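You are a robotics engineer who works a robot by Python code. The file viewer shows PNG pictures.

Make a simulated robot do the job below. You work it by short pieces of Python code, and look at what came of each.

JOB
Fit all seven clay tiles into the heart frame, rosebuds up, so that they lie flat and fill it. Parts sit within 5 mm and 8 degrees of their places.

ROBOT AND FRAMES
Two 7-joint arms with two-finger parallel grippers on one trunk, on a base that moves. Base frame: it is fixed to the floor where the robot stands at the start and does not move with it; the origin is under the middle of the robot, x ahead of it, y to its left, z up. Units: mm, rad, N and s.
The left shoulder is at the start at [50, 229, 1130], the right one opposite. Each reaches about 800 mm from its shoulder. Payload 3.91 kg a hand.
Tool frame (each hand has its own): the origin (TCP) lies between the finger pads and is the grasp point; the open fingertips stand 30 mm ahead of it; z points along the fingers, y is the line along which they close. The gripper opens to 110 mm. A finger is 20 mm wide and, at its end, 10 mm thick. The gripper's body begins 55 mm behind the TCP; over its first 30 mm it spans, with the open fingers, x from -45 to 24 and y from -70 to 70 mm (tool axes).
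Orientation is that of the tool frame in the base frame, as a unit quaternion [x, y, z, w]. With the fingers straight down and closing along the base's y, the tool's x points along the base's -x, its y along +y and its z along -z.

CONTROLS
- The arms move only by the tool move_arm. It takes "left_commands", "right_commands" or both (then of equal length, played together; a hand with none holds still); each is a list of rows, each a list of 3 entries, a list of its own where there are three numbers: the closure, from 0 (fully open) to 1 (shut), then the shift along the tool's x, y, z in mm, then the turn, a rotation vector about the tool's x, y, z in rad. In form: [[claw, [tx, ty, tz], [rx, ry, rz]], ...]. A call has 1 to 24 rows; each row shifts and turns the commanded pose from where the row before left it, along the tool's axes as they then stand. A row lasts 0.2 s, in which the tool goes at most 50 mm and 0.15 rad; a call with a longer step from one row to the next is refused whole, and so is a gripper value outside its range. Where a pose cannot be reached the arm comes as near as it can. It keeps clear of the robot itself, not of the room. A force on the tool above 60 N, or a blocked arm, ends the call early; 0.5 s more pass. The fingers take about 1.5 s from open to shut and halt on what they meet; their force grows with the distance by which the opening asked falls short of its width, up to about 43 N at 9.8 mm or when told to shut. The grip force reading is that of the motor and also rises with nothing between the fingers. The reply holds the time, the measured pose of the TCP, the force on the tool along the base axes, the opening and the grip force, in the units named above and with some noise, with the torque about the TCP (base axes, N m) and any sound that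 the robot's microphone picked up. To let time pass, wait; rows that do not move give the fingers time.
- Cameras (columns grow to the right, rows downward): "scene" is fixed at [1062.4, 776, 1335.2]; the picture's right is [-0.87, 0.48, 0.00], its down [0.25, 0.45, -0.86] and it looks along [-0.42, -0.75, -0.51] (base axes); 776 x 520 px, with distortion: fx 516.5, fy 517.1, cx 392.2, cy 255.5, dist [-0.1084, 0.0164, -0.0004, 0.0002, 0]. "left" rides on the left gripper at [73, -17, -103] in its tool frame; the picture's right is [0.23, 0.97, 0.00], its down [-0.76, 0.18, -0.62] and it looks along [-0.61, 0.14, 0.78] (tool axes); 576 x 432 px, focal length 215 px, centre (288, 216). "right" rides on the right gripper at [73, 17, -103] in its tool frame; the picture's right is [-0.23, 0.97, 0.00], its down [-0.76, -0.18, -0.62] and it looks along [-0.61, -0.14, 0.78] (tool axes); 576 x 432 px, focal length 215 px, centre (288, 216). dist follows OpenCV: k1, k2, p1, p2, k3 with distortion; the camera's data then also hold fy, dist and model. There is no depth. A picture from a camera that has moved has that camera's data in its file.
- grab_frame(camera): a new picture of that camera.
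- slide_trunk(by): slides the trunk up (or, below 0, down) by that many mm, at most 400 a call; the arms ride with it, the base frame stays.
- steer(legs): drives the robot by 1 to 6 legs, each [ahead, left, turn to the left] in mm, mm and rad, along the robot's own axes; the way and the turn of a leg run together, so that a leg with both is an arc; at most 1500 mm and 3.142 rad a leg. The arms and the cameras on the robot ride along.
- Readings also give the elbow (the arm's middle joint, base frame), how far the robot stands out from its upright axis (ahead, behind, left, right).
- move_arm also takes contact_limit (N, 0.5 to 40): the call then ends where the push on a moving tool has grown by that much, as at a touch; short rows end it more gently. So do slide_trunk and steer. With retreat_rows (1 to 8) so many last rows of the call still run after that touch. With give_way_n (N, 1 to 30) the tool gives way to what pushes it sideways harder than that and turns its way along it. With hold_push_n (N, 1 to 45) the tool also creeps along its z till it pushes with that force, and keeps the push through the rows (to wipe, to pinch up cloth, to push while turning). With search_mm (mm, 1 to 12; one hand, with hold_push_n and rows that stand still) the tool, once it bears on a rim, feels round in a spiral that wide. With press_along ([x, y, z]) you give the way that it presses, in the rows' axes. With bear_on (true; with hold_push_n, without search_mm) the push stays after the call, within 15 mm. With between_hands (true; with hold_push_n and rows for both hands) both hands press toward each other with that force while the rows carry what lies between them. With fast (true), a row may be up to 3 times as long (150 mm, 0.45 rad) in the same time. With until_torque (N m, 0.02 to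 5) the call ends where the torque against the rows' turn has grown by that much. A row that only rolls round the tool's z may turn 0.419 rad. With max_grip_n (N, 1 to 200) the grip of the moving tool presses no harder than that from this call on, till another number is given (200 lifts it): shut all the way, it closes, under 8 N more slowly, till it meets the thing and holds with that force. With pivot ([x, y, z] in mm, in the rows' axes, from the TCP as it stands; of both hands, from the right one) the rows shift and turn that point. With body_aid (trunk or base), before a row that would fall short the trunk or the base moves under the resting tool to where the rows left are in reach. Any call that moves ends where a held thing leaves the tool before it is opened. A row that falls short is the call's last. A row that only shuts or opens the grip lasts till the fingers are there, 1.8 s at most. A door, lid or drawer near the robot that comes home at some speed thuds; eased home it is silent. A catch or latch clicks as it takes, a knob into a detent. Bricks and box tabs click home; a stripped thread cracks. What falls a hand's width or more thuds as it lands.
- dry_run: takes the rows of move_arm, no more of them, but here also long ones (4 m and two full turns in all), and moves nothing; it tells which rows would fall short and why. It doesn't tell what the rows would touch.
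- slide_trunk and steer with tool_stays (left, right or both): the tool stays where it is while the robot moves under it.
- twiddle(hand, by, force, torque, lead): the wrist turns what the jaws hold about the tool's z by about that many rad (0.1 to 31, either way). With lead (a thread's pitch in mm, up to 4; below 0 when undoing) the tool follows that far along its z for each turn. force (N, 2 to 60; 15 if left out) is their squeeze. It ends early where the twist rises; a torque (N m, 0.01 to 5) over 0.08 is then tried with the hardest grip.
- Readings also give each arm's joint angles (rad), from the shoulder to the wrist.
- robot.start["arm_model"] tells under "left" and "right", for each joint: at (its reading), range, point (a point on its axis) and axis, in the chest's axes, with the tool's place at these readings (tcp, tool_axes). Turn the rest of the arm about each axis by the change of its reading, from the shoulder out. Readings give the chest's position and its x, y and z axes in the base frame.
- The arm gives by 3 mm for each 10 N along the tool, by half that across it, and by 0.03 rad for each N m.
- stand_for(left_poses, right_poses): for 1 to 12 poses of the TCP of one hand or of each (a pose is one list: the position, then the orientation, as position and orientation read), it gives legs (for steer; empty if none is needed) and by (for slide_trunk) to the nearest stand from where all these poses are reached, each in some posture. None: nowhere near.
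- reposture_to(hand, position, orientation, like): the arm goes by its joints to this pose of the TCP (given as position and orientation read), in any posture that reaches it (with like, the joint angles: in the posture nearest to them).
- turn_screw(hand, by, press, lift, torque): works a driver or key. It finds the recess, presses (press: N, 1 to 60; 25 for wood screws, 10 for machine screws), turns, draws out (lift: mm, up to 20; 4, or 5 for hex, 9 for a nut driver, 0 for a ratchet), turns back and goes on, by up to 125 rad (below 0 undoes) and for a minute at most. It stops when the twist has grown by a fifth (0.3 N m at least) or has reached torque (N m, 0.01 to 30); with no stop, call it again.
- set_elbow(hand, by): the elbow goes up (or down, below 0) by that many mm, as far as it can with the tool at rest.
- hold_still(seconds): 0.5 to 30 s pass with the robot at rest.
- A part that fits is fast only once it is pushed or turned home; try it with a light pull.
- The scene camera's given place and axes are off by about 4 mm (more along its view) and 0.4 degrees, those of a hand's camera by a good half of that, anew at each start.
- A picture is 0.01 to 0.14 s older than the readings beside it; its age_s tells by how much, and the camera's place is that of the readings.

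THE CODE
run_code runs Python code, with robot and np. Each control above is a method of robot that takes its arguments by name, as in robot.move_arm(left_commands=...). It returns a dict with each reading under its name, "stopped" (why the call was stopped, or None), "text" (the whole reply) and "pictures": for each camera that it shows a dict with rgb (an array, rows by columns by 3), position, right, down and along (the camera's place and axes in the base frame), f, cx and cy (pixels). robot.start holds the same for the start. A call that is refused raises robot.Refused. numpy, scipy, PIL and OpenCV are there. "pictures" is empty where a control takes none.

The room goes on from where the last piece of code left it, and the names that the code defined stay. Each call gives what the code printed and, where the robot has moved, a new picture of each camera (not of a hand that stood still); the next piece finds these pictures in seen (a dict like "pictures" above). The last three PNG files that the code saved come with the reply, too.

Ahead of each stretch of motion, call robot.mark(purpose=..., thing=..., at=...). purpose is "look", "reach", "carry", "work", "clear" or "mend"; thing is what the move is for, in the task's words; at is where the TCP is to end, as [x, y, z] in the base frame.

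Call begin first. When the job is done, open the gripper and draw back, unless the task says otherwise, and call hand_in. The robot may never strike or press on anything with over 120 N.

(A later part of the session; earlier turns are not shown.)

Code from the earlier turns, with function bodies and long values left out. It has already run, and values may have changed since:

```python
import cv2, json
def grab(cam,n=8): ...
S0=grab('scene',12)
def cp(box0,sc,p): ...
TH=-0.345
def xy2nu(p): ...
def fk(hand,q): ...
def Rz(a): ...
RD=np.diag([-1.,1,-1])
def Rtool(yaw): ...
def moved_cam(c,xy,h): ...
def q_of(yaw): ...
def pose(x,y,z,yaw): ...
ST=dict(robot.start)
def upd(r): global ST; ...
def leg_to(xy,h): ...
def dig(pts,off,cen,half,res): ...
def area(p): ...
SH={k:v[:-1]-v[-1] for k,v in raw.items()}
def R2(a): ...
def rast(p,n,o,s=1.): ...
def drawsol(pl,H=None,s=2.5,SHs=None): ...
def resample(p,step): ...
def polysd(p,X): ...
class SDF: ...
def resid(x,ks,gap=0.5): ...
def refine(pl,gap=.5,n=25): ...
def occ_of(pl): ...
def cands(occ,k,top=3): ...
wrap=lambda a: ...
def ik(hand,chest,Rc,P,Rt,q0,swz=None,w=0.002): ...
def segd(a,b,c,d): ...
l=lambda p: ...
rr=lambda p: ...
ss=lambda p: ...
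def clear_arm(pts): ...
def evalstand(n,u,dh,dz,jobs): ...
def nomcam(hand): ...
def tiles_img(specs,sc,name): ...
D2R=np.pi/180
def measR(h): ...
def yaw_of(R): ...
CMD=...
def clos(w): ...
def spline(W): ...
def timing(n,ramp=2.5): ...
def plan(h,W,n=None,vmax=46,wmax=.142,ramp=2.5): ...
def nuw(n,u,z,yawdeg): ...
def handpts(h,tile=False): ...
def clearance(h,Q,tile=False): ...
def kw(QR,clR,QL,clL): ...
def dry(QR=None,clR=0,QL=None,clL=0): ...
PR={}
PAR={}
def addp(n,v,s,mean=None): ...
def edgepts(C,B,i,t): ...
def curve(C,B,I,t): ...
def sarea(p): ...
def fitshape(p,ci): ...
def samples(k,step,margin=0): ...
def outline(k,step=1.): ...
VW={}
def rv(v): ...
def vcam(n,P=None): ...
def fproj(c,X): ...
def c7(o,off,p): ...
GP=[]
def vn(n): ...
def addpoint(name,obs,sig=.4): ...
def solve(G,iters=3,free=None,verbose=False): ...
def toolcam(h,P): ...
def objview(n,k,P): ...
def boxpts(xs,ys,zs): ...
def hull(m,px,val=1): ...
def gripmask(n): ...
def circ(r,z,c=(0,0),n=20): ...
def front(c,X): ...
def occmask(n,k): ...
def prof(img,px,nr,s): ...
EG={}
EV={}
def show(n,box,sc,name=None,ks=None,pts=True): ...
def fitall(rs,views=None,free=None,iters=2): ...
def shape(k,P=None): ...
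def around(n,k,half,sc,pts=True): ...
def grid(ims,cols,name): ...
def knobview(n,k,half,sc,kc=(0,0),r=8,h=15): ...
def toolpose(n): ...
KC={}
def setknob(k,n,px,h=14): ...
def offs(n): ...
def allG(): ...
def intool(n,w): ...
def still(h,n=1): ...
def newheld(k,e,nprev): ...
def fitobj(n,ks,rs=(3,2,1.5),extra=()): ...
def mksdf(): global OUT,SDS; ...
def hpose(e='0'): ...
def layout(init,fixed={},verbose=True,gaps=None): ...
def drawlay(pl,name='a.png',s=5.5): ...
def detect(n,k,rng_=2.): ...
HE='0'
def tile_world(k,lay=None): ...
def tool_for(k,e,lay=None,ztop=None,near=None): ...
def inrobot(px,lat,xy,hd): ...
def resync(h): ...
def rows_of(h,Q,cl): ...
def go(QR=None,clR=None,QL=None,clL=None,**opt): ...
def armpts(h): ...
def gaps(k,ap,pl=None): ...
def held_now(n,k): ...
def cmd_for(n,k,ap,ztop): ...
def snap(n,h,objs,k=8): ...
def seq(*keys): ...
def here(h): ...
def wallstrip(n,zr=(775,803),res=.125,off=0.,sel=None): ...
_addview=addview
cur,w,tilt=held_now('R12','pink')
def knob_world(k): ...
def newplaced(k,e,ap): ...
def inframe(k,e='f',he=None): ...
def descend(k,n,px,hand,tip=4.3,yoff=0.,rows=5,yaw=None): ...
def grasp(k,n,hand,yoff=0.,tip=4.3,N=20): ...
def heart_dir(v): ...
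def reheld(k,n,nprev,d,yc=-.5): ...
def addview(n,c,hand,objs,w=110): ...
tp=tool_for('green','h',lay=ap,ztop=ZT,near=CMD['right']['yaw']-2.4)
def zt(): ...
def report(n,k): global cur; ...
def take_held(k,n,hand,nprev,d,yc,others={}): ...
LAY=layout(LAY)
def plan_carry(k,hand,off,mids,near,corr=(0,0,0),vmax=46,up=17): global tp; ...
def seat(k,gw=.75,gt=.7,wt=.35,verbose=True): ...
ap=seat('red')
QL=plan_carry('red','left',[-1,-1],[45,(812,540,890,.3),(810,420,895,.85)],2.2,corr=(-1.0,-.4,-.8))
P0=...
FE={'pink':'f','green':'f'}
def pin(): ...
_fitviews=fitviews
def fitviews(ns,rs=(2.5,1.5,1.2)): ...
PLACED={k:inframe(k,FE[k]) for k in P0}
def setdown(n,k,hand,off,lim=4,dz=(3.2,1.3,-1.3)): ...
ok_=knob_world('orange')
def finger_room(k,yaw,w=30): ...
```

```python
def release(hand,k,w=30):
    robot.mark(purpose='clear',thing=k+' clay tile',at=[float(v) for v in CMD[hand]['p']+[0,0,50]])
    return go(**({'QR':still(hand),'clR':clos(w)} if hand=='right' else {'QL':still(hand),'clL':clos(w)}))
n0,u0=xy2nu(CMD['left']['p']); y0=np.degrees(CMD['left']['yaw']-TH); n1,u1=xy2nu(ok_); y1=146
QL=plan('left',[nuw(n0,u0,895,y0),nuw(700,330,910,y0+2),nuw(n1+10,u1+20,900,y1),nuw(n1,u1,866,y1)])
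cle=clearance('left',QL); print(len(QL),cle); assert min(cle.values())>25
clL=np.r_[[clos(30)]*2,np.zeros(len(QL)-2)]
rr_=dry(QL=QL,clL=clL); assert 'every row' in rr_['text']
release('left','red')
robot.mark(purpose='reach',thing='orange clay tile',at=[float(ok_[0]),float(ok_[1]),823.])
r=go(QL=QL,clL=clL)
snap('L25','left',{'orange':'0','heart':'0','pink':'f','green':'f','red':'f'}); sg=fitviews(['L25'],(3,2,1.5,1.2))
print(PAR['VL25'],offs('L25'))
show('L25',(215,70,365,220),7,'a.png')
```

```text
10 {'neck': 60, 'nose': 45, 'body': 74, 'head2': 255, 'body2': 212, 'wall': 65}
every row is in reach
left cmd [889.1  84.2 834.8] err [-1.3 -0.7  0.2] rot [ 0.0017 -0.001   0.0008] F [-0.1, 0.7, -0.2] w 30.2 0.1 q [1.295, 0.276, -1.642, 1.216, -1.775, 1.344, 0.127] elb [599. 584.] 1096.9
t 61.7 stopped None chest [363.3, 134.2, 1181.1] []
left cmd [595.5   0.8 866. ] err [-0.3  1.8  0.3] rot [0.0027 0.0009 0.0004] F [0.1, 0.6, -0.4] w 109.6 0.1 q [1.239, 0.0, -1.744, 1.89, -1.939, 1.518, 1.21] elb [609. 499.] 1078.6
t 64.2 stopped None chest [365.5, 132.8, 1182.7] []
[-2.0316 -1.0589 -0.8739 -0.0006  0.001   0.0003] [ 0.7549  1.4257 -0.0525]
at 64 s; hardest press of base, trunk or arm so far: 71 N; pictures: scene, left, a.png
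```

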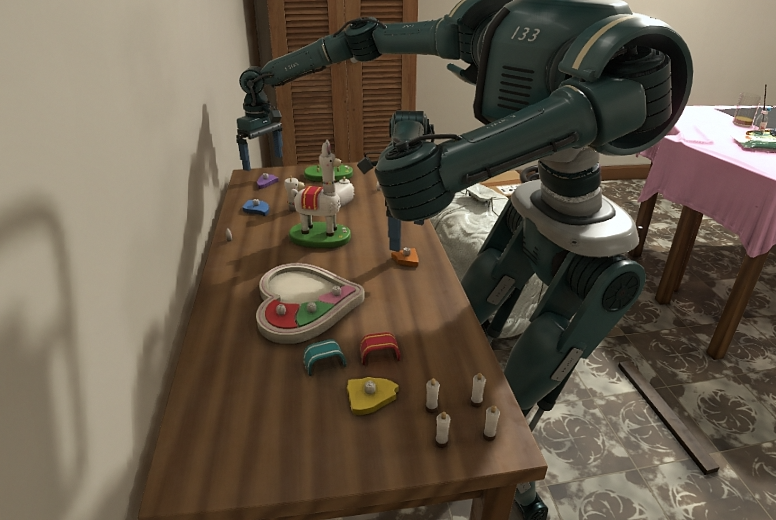

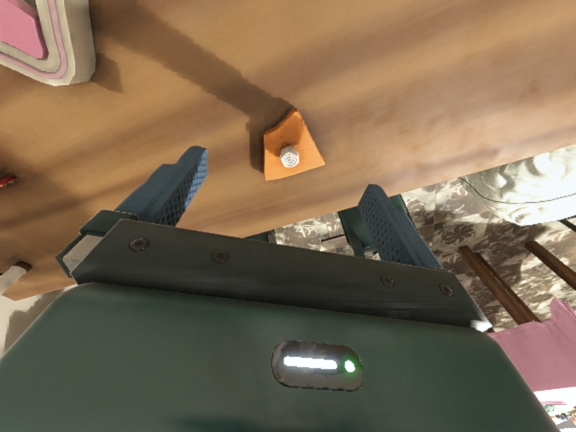

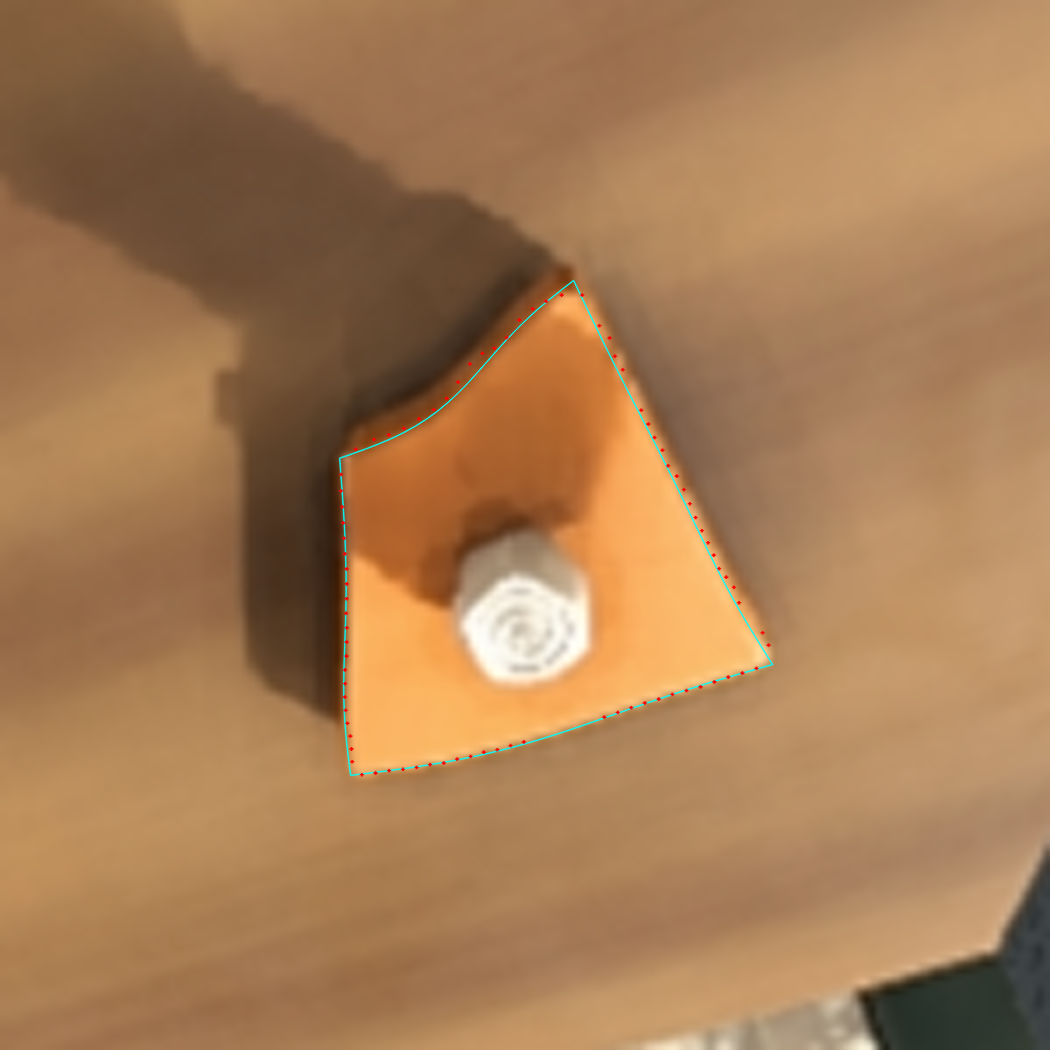

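```python
Q,cl=descend('orange','L25',cp((215,70),7,(522,630)),'left',yoff=.2)
r=go(QL=Q,clL=cl,max_grip_n=200)
snap('L26','left',{'orange':'0','heart':'0'}); sg=fitviews(['L26'],(2.5,1.5,1.2))
print('knob base in tool',intool('L26',knob_world('orange')),offs('L26'),PAR['VL26'])
show('L26',(220,100,360,240),7,'a.png')
```

```text
knob [595.8158   1.7881 803.4071] offs [ 0.7549  1.4257 -0.0525] {'neck': 60, 'nose': 45, 'body': 50, 'head2': 243, 'body2': 191, 'wall': 308}
left cmd [595.2   0.5 823.8] err [-1.1  0.5 -0.2] rot [0.0018 0.0036 0.0004] F [1.0, 0.8, 0.2] w 33.3 0.1 q [1.175, -0.009, -1.817, 1.819, -2.014, 1.449, 1.183] elb [604. 498.] 1061.7
t 65.6 stopped None chest [365.5, 132.7, 1182.7] []
knob base in tool [-0.8123 -1.8452 34.9913] [-0.5093 -0.4213  0.6464] [-0.5389 -0.5722 -0.4693 -0.0003  0.0001  0.    ]
at 66 s; hardest press of base, trunk or arm so far: 71 N; pictures: scene, left, a.png
```

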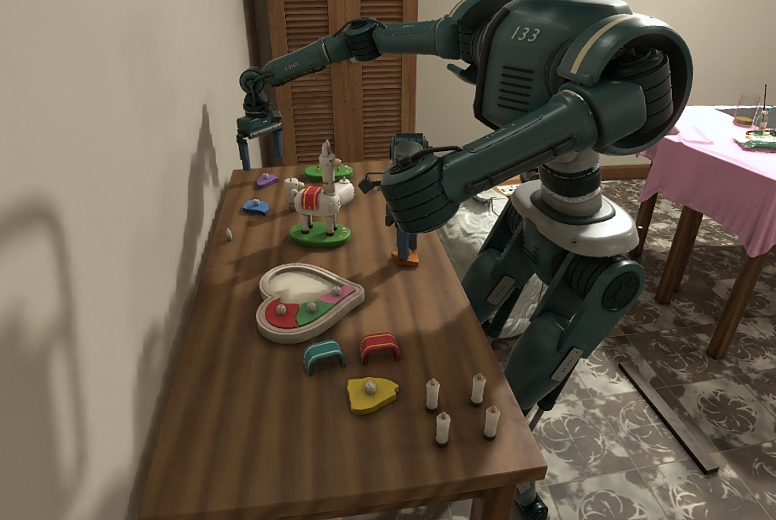

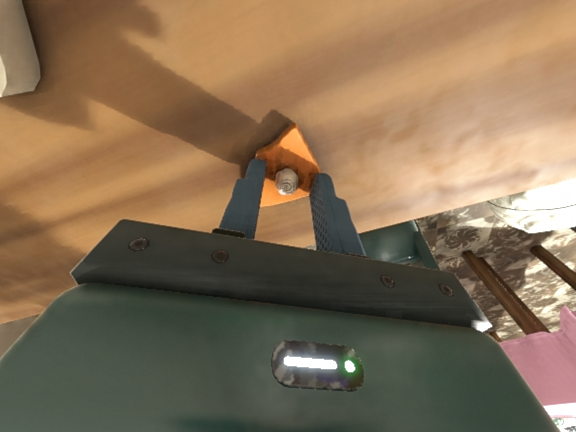

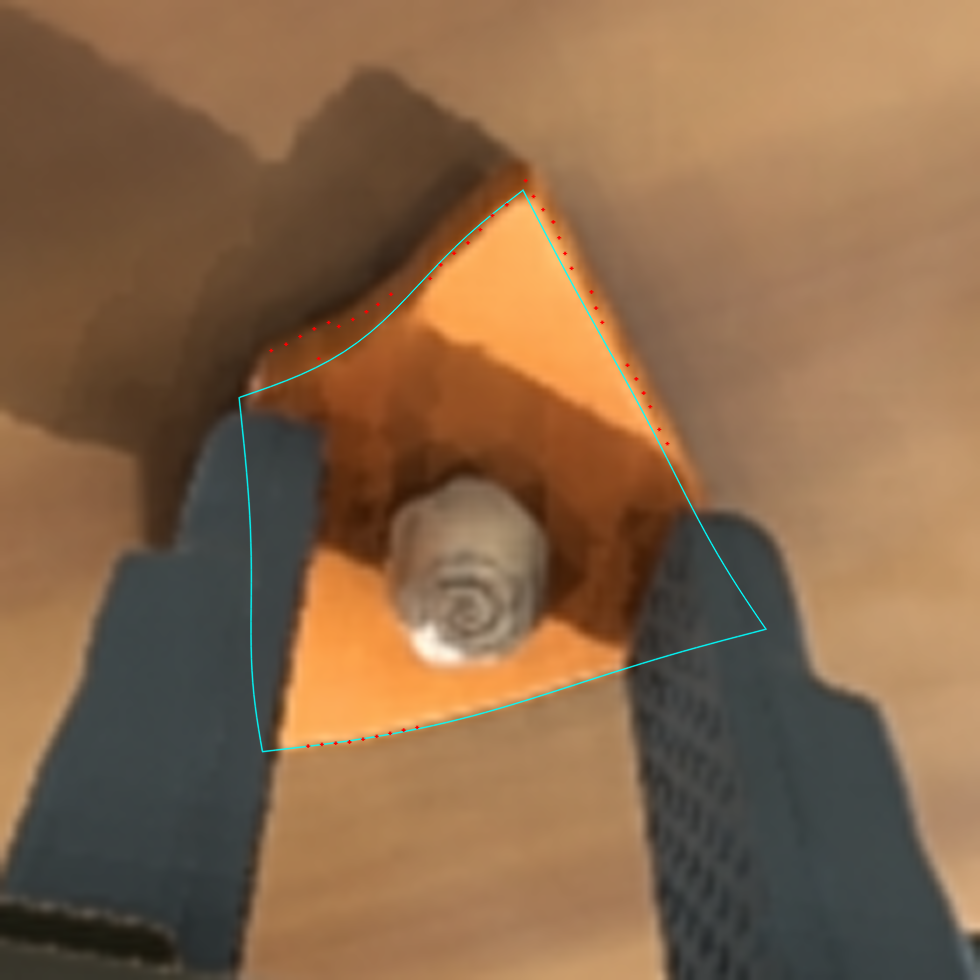

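```python
addp('kh',[14.],[.7])
def addknob(n,k,px,sig=.25):
    if 'K'+k not in PAR: addp('K'+k,KC.get(k,np.zeros(2)),3.)
    e=VW[n]['objs'][k]; px=np.array(px,float)
    def f(P):
        c,R,t=objview(n,k,P); return (fproj(c,(R@np.r_[P['K'+k],P['kh']]+t)[None])[0]-px)/sig
    GP[:]=[g_ for g_ in GP if g_[0]!=('knob',n,k)]
    GP.append((('knob',n,k),(vn(n) if e[0]!='h' else vn(n)[:1])+['T'+k+e,'K'+k,'kh','zs'],f))
def syncK():
    for k in SH:
        if 'K'+k in PAR: KC[k]=PAR['K'+k].copy()
for n,k,px in (('R3','pink',(283.8,149.7)),('R4','pink',cp((200,110),6,(527,474))),('R5','pink',cp((200,110),6,(520,479))),('R13','pink',cp((210,60),6,(468,641))),('R14','green',cp((215,70),8,(518,778))),('R15','green',cp((220,100),7,(452,612))),('R16','green',cp((220,100),6,(402,537))),
  ('L20','red',cp((215,70),7,(510,652))),('L21','red',cp((220,100),7,(478,606))),('L22','red',cp((220,100),6,(415,522))),('L25','orange',cp((215,70),7,(522,630))),('L26','orange',cp((220,100),7,(466,610))),('R20','purple',cp((215,70),7,(497,637)))): addknob(n,k,px,.3)
sg=solve(allG(),2); sg=fitviews(['L25','L26'],(1.5,1.2)); syncK()
print(PAR['kh'],[(g_[0][1:],(g_[2](PAR)*.3).round(1)) for g_ in GP if g_[0][0]=='knob'])
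for n,k in (('R5','pink'),('R16','green'),('L22','red')): T=PAR['T'+k+'h']; print(k,T[:3]+RD@Rz(T[5])@[*KC[k],0])
print('knob base in tool',intool('L26',knob_world('orange')))
d=grasp('orange','L26','left',yoff=.3)
take_held('orange','L27','left','L26',d,.3)
show('L27',(220,100,360,240),7,'a.png')
```

```text
[13.9878] [(('R3', 'pink'), array([0.7, 0. ])), (('R4', 'pink'), array([-0.2,  0.3])), (('R5', 'pink'), array([ 0.1, -0.4])), (('R13', 'pink'), array([-0.1,  0. ])), (('R14', 'green'), array([ 0.1, -0. ])), (('R15', 'green'), array([0.2, 0.5])), (('R16', 'green'), array([-0.3, -0.6])), (('L20', 'red'), array([ 0.1, -0.1])), (('L21', 'red'), array([0.1, 0. ])), (('L22', 'red'), array([-0.2,  0.1])), (('L25', 'orange'), array([0.2, 0. ])), (('L26', 'orange'), array([-0.2, -0. ])), (('R20', 'purple'), array([-0.,  0.]))]
pink [-0.6075 -0.1005 34.6466]
green [ 0.0693 -0.0452 34.2223]
red [-0.3416  0.083  34.8968]
knob base in tool [-0.8624 -1.5907 35.1917]
correct by [-0.8624 -1.8907  0.8917]
left cmd [596.2   2.3 822.9] err [-0.5  0.2  1.5] rot [0.0018 0.0036 0.0004] F [-0.4, -0.3, -0.3] w 14.2 21.2 q [1.175, -0.003, -1.819, 1.822, -2.016, 1.447, 1.183] elb [602. 499.] 1057.2
t 67.3 stopped None chest [365.5, 132.7, 1182.7] []
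in hand prior [ 0.5902  1.4389 34.3037 -0.0029 -0.0007 -2.2051] 
        fit [ 0.8089  1.5572 33.9579 -0.0042 -0.0001 -2.212 ]
at 67 s; hardest press of base, trunk or arm so far: 71 N; pictures: scene, left, a.png
```

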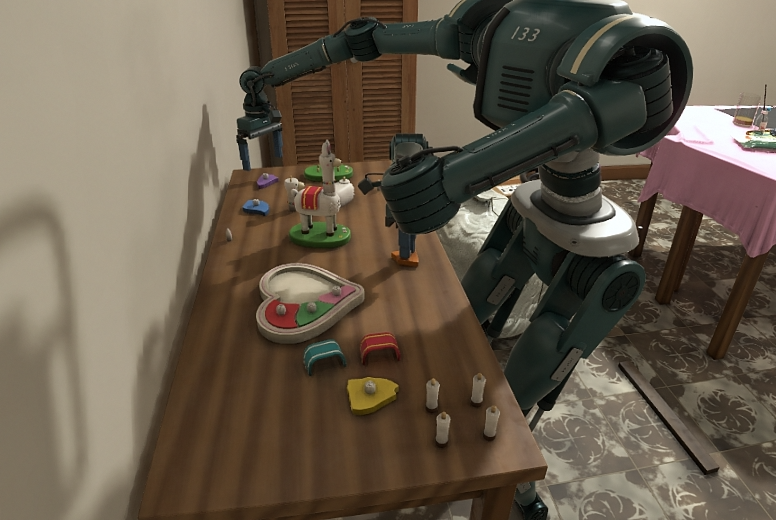

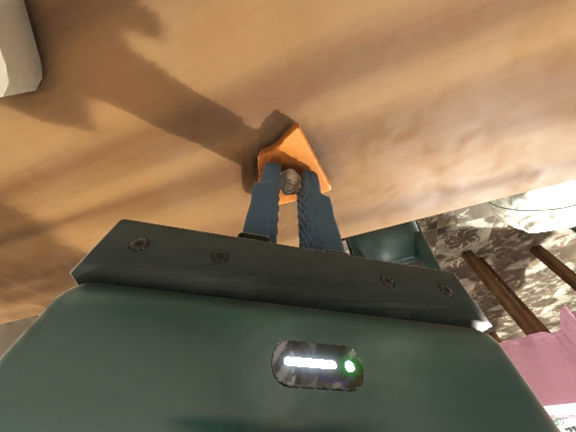

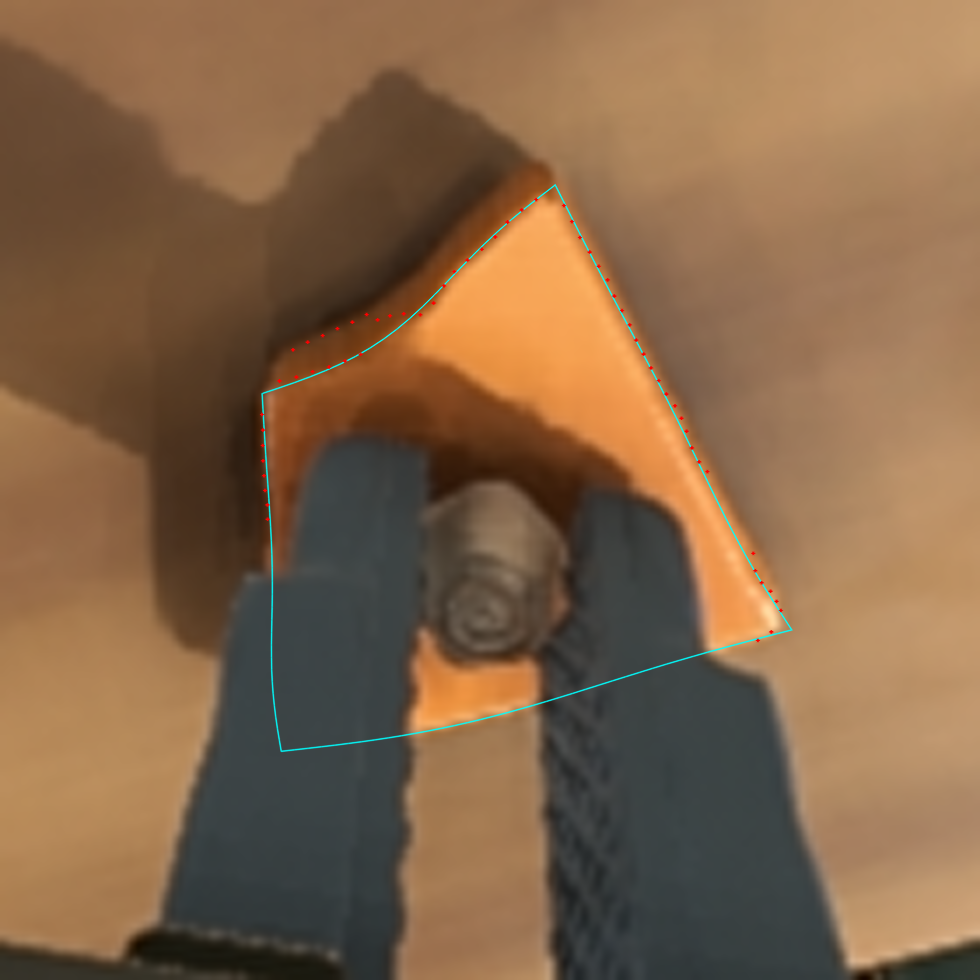

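```python
addknob('L27','orange',cp((220,100),7,(481,610)),.3); fitviews(['L27'],(1.2,)); syncK()
mksdf(); LAY=layout(LAY,verbose=False); PLACED={k:inframe(k,FE[k]) for k in P0}; ap=seat('orange',wt=.7)
gaps('orange',(ap[0],ap[1]+[2.5,-.3]))
QL=plan_carry('orange','left',[2.5,-.3],[45,(620,240,890,.45)],-1,corr=(-.7,.3,0))
assert min(clearance('left',QL,True).values())>25
robot.mark(purpose='carry',thing='orange clay tile',at=[float(v) for v in tp[:3]])
r=go(QL=QL,clL=1.); print(ST['trunk travel left (down, up)'])
def inobjs(k=None): return {**({k:'h'} if k else {}),'heart':HE,**{j:FE[j] for j in P0}}
snap('L28','left',inobjs('orange')); sg=fitviews(['L28'],(3,2,1.5,1.2))
PLACED={k:inframe(k,FE[k]) for k in P0}; report('L28','orange')
show('L28',(150,60,400,270),5,'a.png')
```

```text
orange seat vs nominal [-0.71  0.02] -0.32
   gaps: | wall 0.7/0.8/1.0 | pink 0.3/0.9/1.7
   gaps: | wall 2.3/2.4/2.6 | pink 1.8/2.4/3.2
from 560.3288093952239 203.80412909661098 145.99999999999997 to 729.3130753541584 305.36198091493026 88.61271504804186
10 {'neck': 49, 'nose': 39, 'body': 56, 'head2': 247, 'body2': 192, 'wall': 174}
left cmd [789.6  40.7 851.7] err [-0.5 -0.6  1.3] rot [-0.0049 -0.0034 -0.0006] F [-0.5, -0.6, -0.3] w 14.2 21.4 q [1.361, 0.227, -1.751, 1.52, -1.77, 1.333, -0.389] elb [610. 571.] 1114.2
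t 69.7 stopped None chest [365.5, 132.6, 1182.7] []
[-403.0, 100.0]
now 0.3 [ 4.31 -1.35] over floor 17.3 tilt [-0.0069 -0.0039 -0.    ] inhand [ 0.8785  1.6911 34.0262 -0.0044  0.001  -2.2054] V [-0.0493 -0.3525  0.5757  0.001  -0.0005  0.0011]
   gaps: | wall 2.7/2.8/2.8 | pink 3.6/4.1/5.1
at 70 s; hardest press of base, trunk or arm so far: 71 N; pictures: scene, left, a.png
```

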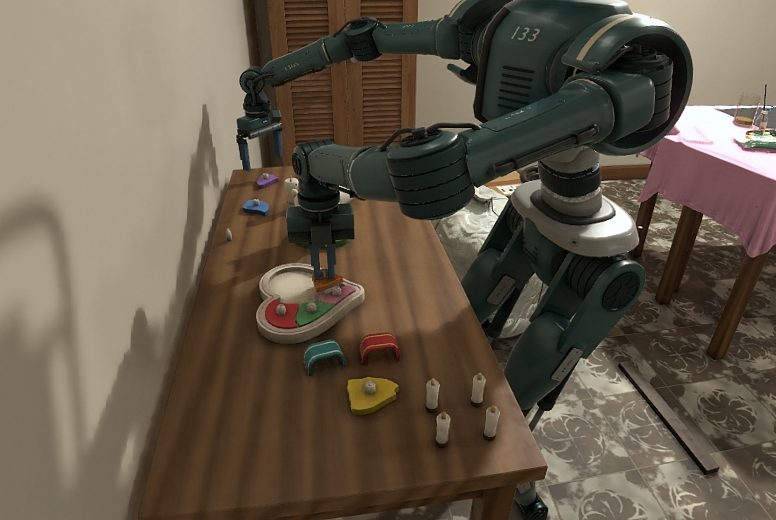

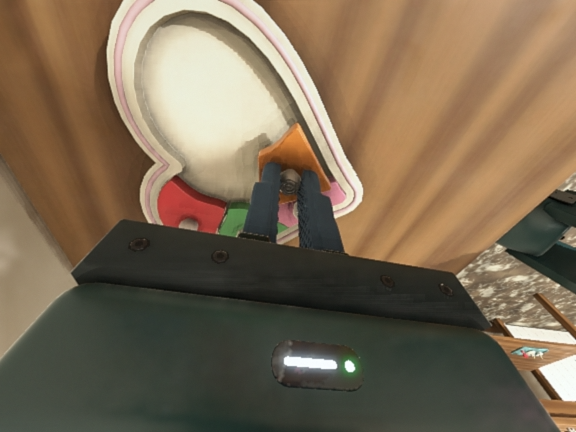

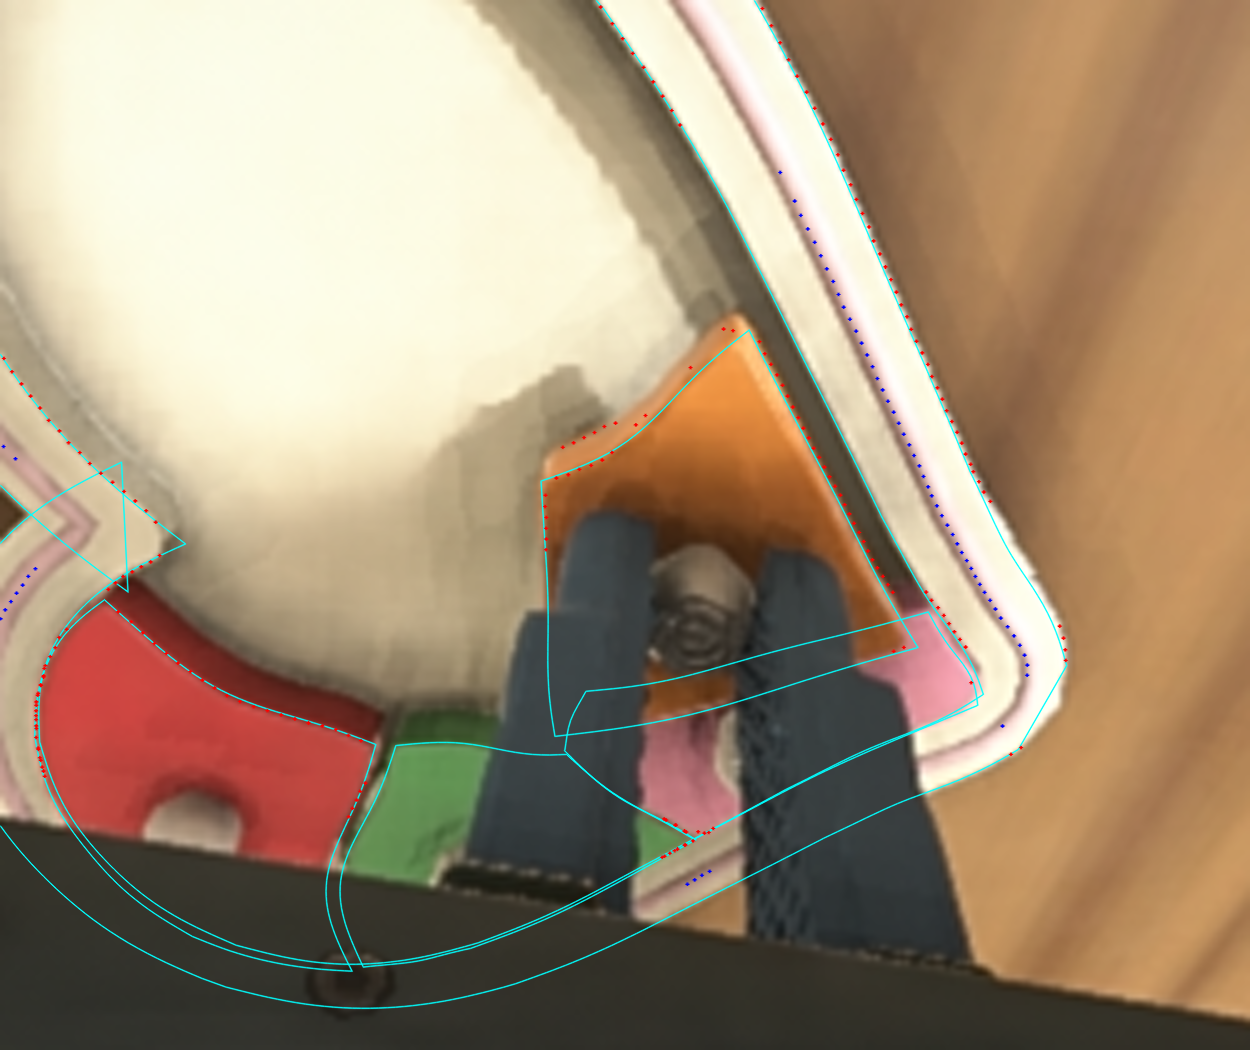

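```python
r=setdown('L28','orange','left',[1.6,-.3])
snap('L29','left',inobjs('orange')); sg=fitviews(['L29'],(2,1.5,1.2))
PLACED={k:inframe(k,FE[k]) for k in P0}; report('L29','orange')
show('L29',(150,60,400,270),5,'a.png',pts=False)
```

```text
left cmd [786.   43.5 833.1] err [0.4 0.7 3.8] rot [-0.0061 -0.0017 -0.0025] F [0.6, -0.6, 0.2] w 14.2 20.7 q [1.333, 0.23, -1.77, 1.522, -1.798, 1.307, -0.387] elb [607. 572.] 1104.3
t 72.2 stopped stopped in row 10 (left hand): the force on the tool changed by as much as was asked; the commanded pose now lies on the row's line, as far along as the tool got chest [365.5, 132.7, 1182.7] []
now -0.41 [-1.8  -0.07] over floor 1.74 tilt [-0.0065 -0.0047  0.    ] inhand [ 0.7802  1.6382 34.1411 -0.0062 -0.0017 -2.2058] V [ 0.4963  0.5782  0.3075  0.0002 -0.0001 -0.0008]
   gaps: | wall -1.0/-0.7/-0.2 | pink -0.8/-0.0/0.5
at 72 s; hardest press of base, trunk or arm so far: 71 N; pictures: scene, left, a.png
```

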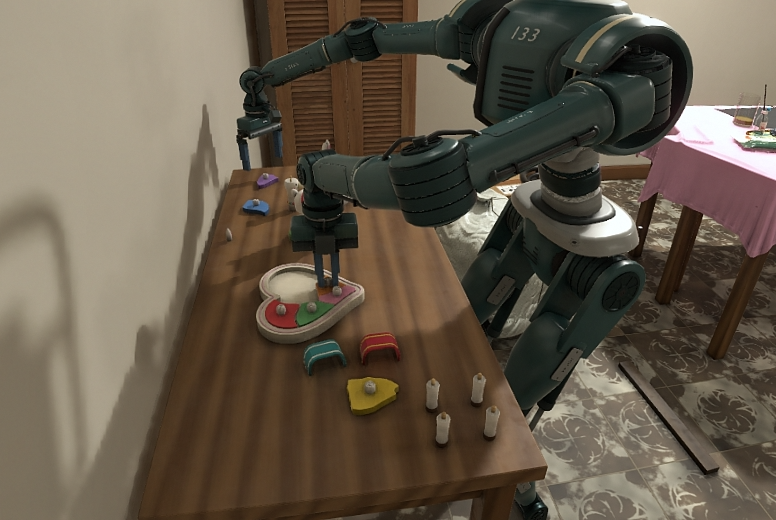

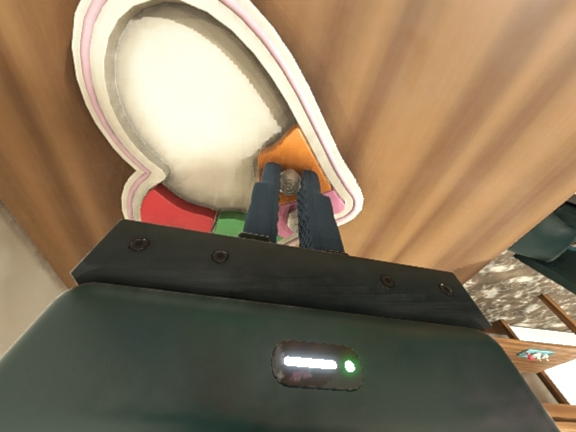

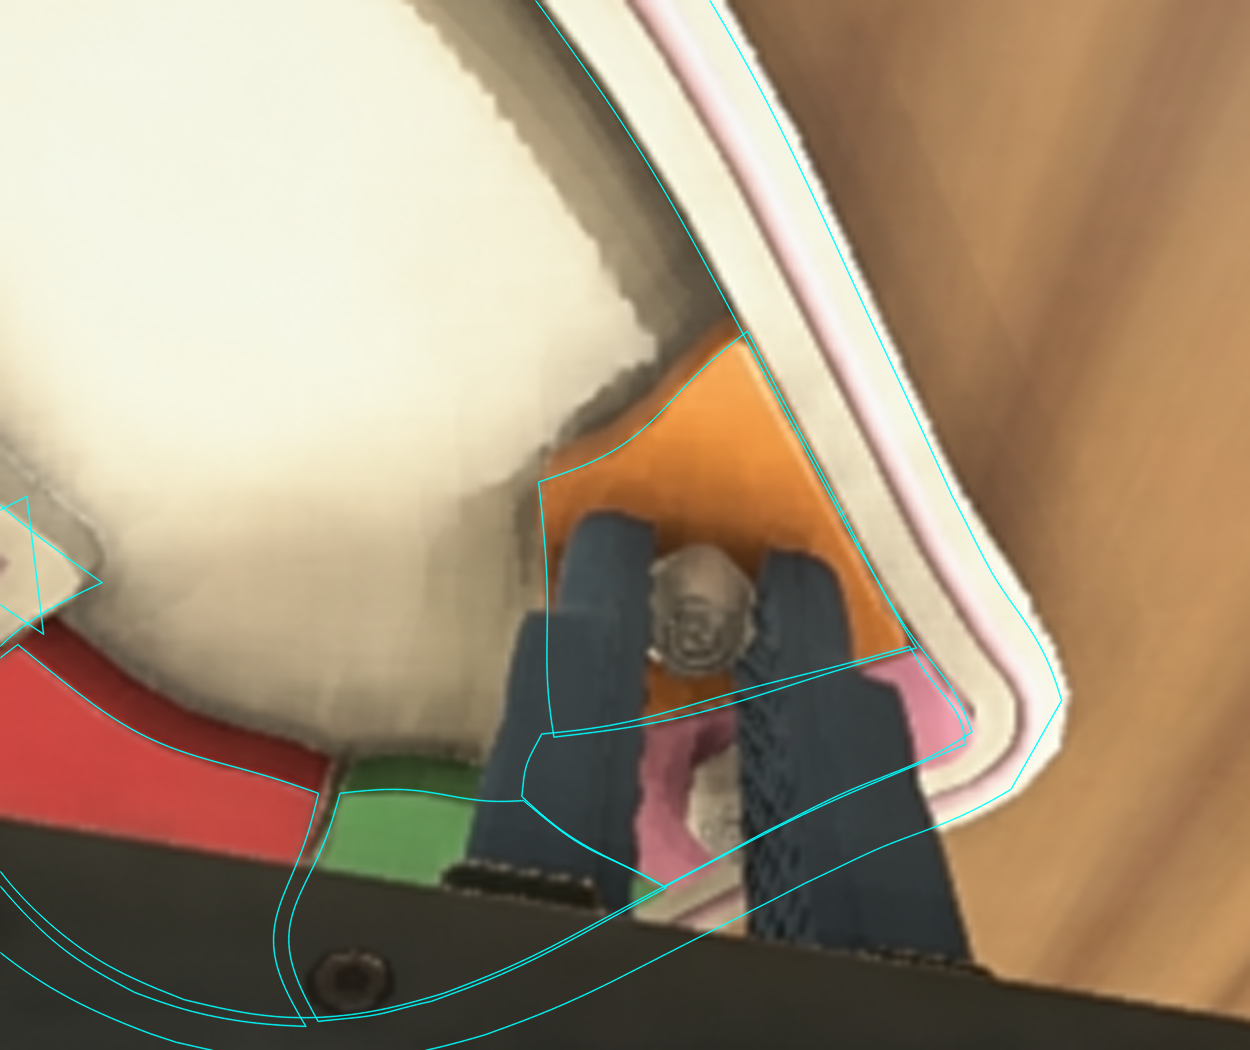

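```python
Sn=grab('scene',10)
def shift_between(A,B,box):
    x0,y0,x1,y1=box; a=cv2.cvtColor(A['rgb'].astype(np.float32),cv2.COLOR_RGB2GRAY)[y0:y1,x0:x1]; b=cv2.cvtColor(B['rgb'].astype(np.float32),cv2.COLOR_RGB2GRAY)[y0:y1,x0:x1]
    W=np.eye(2,3,dtype=np.float32); cc,W=cv2.findTransformECC(a,b,W,cv2.MOTION_TRANSLATION,(3,50,1e-5),None,3); return W[:,2].round(2),round(cc,3)
print('lobe',shift_between(S0,Sn,(252,322,300,348)),'tip',shift_between(S0,Sn,(354,280,372,310)),'candles',shift_between(S0,Sn,(420,370,505,450)))
PAR['VL29'][:]=0
for key in [q for q in EG if q[0]=='L29' and q[1]!='orange']: del EG[key],EV[key]
for r_ in (5,4,3,2,1.5,1.2):
    detect('L29','heart',r_); solve([g_ for g_ in allG() if g_[0][0]=='L29'],3,free=['VL29'])
print(PAR['VL29']); sg=fitviews(['L29'],(1.5,1.2))
PLACED={k:inframe(k,FE[k]) for k in P0}; report('L29','orange')
show('L29',(60,0,380,260),4,'a.png')
```

```text
lobe (array([5.05, 6.02], dtype=float32), 0.84) tip (array([0.23, 0.23], dtype=float32), 0.946) candles (array([0.02, 0.51], dtype=float32), 0.814)
[ 0.6814  0.7233  0.3098  0.0008  0.0006 -0.0011]
now -0.48 [-1.93  0.09] over floor 1.74 tilt [-0.0064 -0.0057  0.    ] inhand [ 0.7794  1.6421 34.1511 -0.0064 -0.0019 -2.2064] V [ 0.7102  0.6717  0.3791  0.0004  0.0008 -0.0008]
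   gaps: | wall -1.0/-0.7/-0.2 | pink -0.9/-0.2/0.4
at 72 s; hardest press of base, trunk or arm so far: 71 N; pictures: a.png
```

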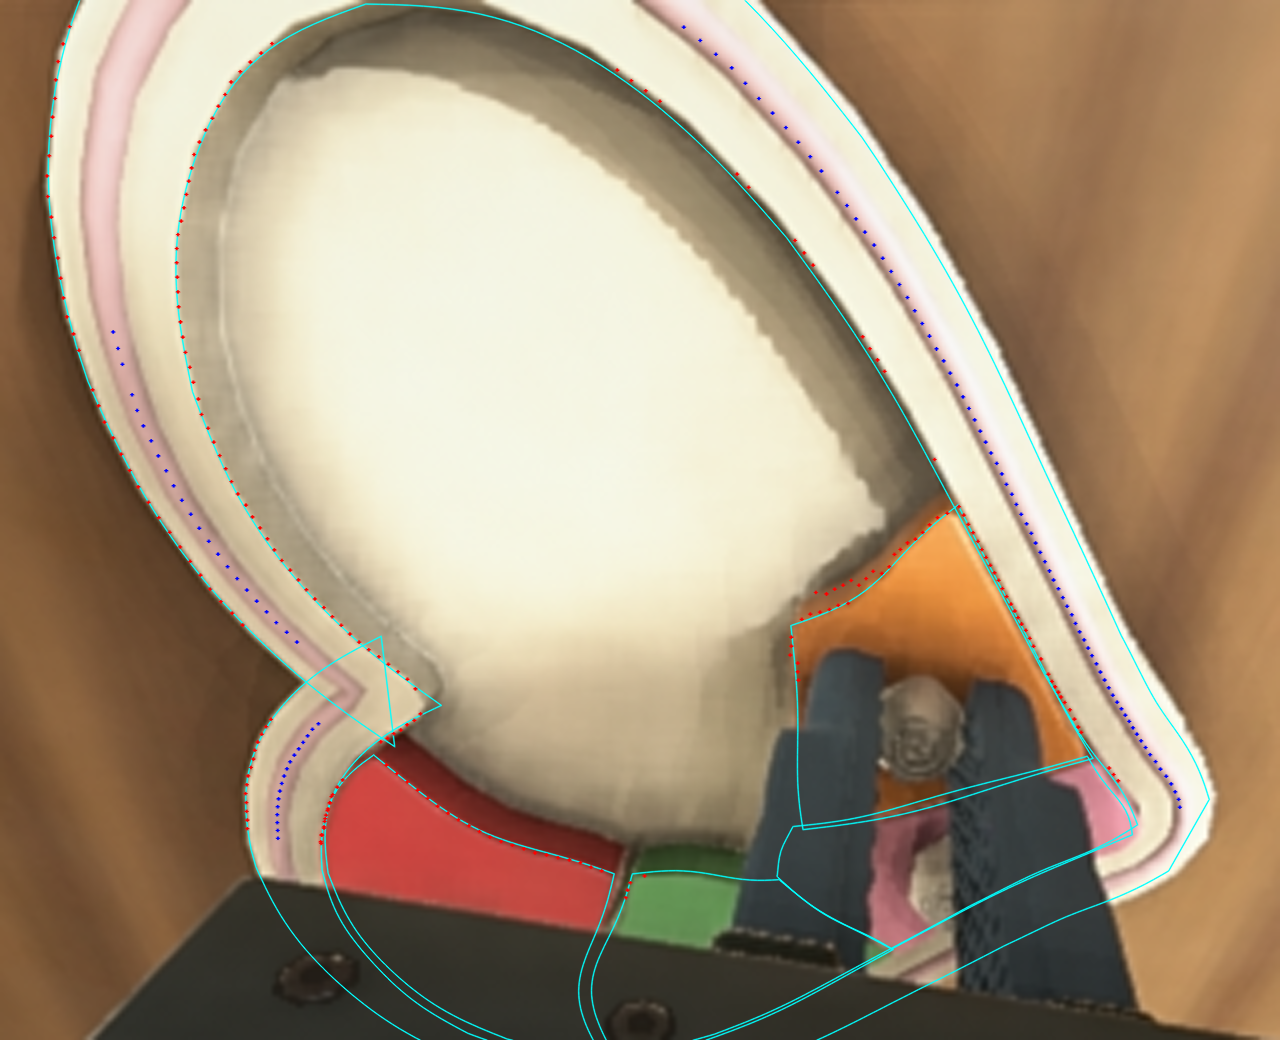

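```python
def addview(n,c,hand,objs,w=110):
    _addview(n,c,hand,objs,w); VW[n]['skip']=[('heart','floor'),('heart','line')]
    if hand!='scene': PR['V'+n][1][:3]=.8
close=[n for n in VW if n[1:].isdigit() and int(n[1:])>=8]
for n in close:
    VW[n]['skip']=[('heart','floor'),('heart','line')]; PR['V'+n][1][:3]=.8
    EG.pop((n,'heart','line'),None); EV.pop((n,'heart','line'),None)
for r_ in (3,2,1.5):
    for n in ('L28','L29'):
        detect(n,'heart',r_); solve([g_ for g_ in allG() if g_[0][0]==n],3,free=['V'+n])
sg=fitviews([n for n in close if 'heart' in VW[n]['objs']],(1.5,1.2))
print(PAR['zs'],PAR['hw'],PAR['Mleft'],PAR['Mright'])
mksdf(); LAY=layout(LAY); PLACED={k:inframe(k,FE[k]) for k in P0}; report('L28','orange'); report('L29','orange')
show('L29',(60,0,380,260),4,'a.png')
```

```text
[779.1633 789.1428 798.2726 790.6914] [14.4681  8.1596] [-0.5725  0.4347  2.0415  0.0025 -0.0021  0.0007] [ 0.7984 -0.0837 -2.1039  0.0021 -0.0004 -0.0008]
gaps wall,tile [1.5145 1.0973]
   ('red', 'wall') min 0.8 mean 1.3 max 1.7
   ('red', 'yellow') min 0.5 mean 0.9 max 1.4
   ('green', 'wall') min 1.3 mean 1.5 max 1.6
   ('green', 'red') min 0.9 mean 1.1 max 1.2
   ('green', 'yellow') min 0.8 mean 1.0 max 1.1
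   ('green', np.str_('pink')) min 1.0 mean 1.1 max 1.3
   ('yellow', 'wall') min -0.9 mean 0.5 max 1.2
   (np.str_('pink'), 'wall') min 1.3 mean 1.7 max 2.4
   (np.str_('pink'), 'yellow') min 1.1 mean 1.2 max 1.3
   (np.str_('blue'), 'wall') min 0.3 mean 1.8 max 2.6
   (np.str_('blue'), 'yellow') min 0.8 mean 1.1 max 1.6
   (np.str_('blue'), np.str_('purple')) min 0.9 mean 1.2 max 1.6
   (np.str_('purple'), 'wall') min 1.2 mean 1.6 max 1.8
   (np.str_('purple'), 'yellow') min 0.6 mean 0.8 max 1.0
   (np.str_('orange'), 'wall') min 1.4 mean 1.4 max 1.6
   (np.str_('orange'), 'yellow') min 0.5 mean 0.9 max 1.2
   (np.str_('orange'), np.str_('pink')) min 0.7 mean 1.2 max 1.8
   (np.str_('orange'), np.str_('purple')) min 1.2 mean 1.4 max 1.5
now 0.01 [ 4.69 -1.15] over floor 17.3 tilt [-0.0069 -0.0048  0.    ] inhand [ 0.7511  1.6169 34.2235 -0.006  -0.0014 -2.2094] V [-0.1667 -0.1289  0.5903 -0.0008 -0.0008 -0.0005]
   gaps: | wall 3.5/3.6/3.8 | pink 3.5/3.9/4.7
now -0.52 [-1.01  0.43] over floor 0.69 tilt [-0.008  -0.0051  0.    ] inhand [ 0.7511  1.6169 34.2235 -0.006  -0.0014 -2.2094] V [-0.1963  0.2119  1.4233 -0.001  -0.0005  0.0011]
   gaps: | wall 0.1/0.5/1.0 | pink -0.7/-0.1/0.3
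at 72 s; hardest press of base, trunk or arm so far: 71 N; pictures: a.png
```

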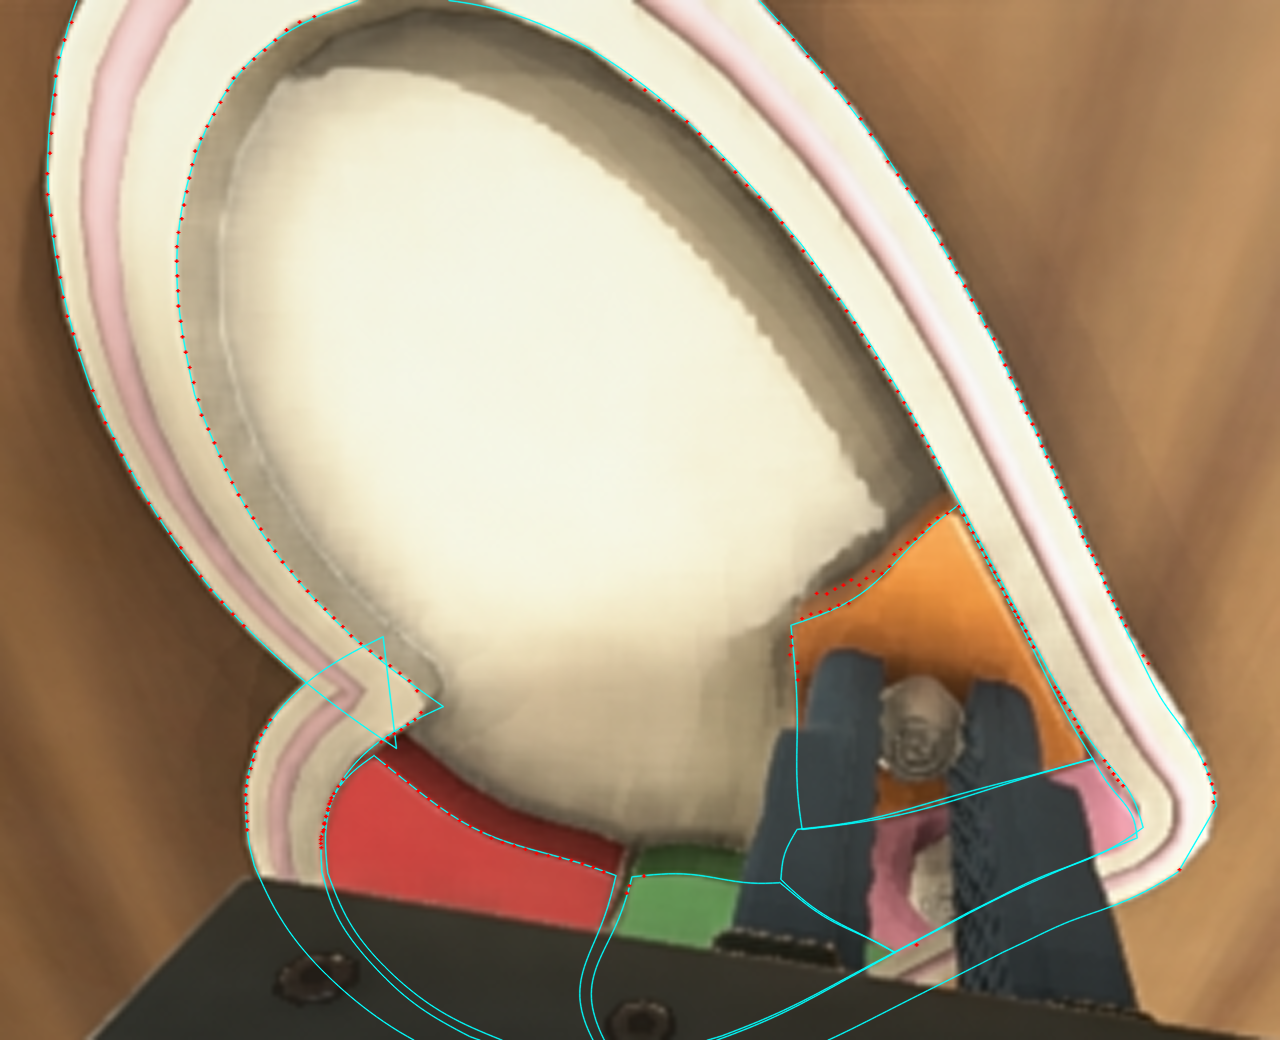

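```python
P0['orange']=cur; FE['orange']='f'; newplaced('orange','f',cur); PLACED['orange']=cur
yk=knob_world('yellow'); n0,u0=xy2nu(CMD['left']['p']); y0=np.degrees(CMD['left']['yaw']-TH); n1,u1=xy2nu(yk); y1=150
QL=plan('left',[nuw(n0,u0,895,y0),nuw(710,420,910,y0+22),nuw(n1+3,u1-15,900,y1-4),nuw(n1,u1,868,y1)])
syncK(); Qr,clr=descend('purple','R20',cp((215,70),7,(497,637)),'right',yoff=-.1)
m=len(QL)-len(Qr); QR=np.vstack([still('right',m),Qr]); clR=np.r_[np.zeros(m),clr]
clL=np.r_[[clos(30)]*2,[clos(85)]*(len(QL)-2)]
print(len(QL),clearance('left',QL)); rr_=dry(QR,clR,QL,clL); assert 'every row' in rr_['text']
release('left','orange')
robot.mark(purpose='reach',thing='purple and yellow clay tiles',at=[float(v) for v in QR[-1,:3]])
r=go(QR,clR,QL,clL,max_grip_n=200); print(ST['trunk travel left (down, up)'])
snap('R30','right',{'purple':'0'}); snap('L30','left',{'yellow':'0',**inobjs()}); sg=fitviews(['R30','L30'],(3,2,1.5,1.2))
print('knob base in tool',intool('R30',knob_world('purple')),PAR['VR30'],PAR['VL30'])
show('R30',(220,100,360,240),7,'a.png'); show('L30',(215,70,365,220),7,'b.png')
```

```text
knob [ 727.0366 -534.7968  803.1428] offs [ 3.7357  0.7925 -2.2705] {'neck': 254, 'nose': 267, 'body': 202, 'head2': 90, 'body2': 142, 'wall': 24}
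11 {'neck': 95, 'nose': 103, 'body': 97, 'head2': 271, 'body2': 259, 'wall': 179}
every row is in reach
left cmd [786.4  44.2 836.9] err [ 0.   0.1 -0.1] rot [-0.0056  0.0011  0.    ] F [0.0, -0.5, -0.2] w 29.9 0.0 q [1.333, 0.23, -1.77, 1.522, -1.798, 1.307, -0.387] elb [607. 572.] 1104.3
t 72.7 stopped None chest [365.5, 132.7, 1182.7] []
right cmd [ 723.4 -535.5  825.7] err [ 3.7  0.6 -0.4] rot [ 0.0041 -0.0048  0.0075] F [-0.2, 0.0, 0.0] w 32.8 0.0 q [1.337, 0.937, -1.885, 0.653, -1.234, 1.161, -2.621] elb [ 597. -182.] 1129.8
left cmd [832. 303. 868.] err [-0.5 -0.2 -1.8] rot [-0.0011  0.0071  0.0039] F [0.2, -0.5, 0.2] w 85.4 0.1 q [1.37, 1.011, -1.728, 1.876, -1.772, 1.293, 0.253] elb [461. 756.] 1141.9
t 75.3 stopped None chest [363.9, 132.8, 1180.4] []
[-403.0, 100.0]
knob base in tool [ 0.0245 -0.6777 34.7393] [-0.8835 -0.5013  0.8094 -0.0002  0.0004 -0.0001] [ 0.0537  0.3802 -0.9802  0.0002  0.0002 -0.0003]
at 75 s; hardest press of base, trunk or arm so far: 71 N; pictures: scene, right, left, a.png, b.png
```

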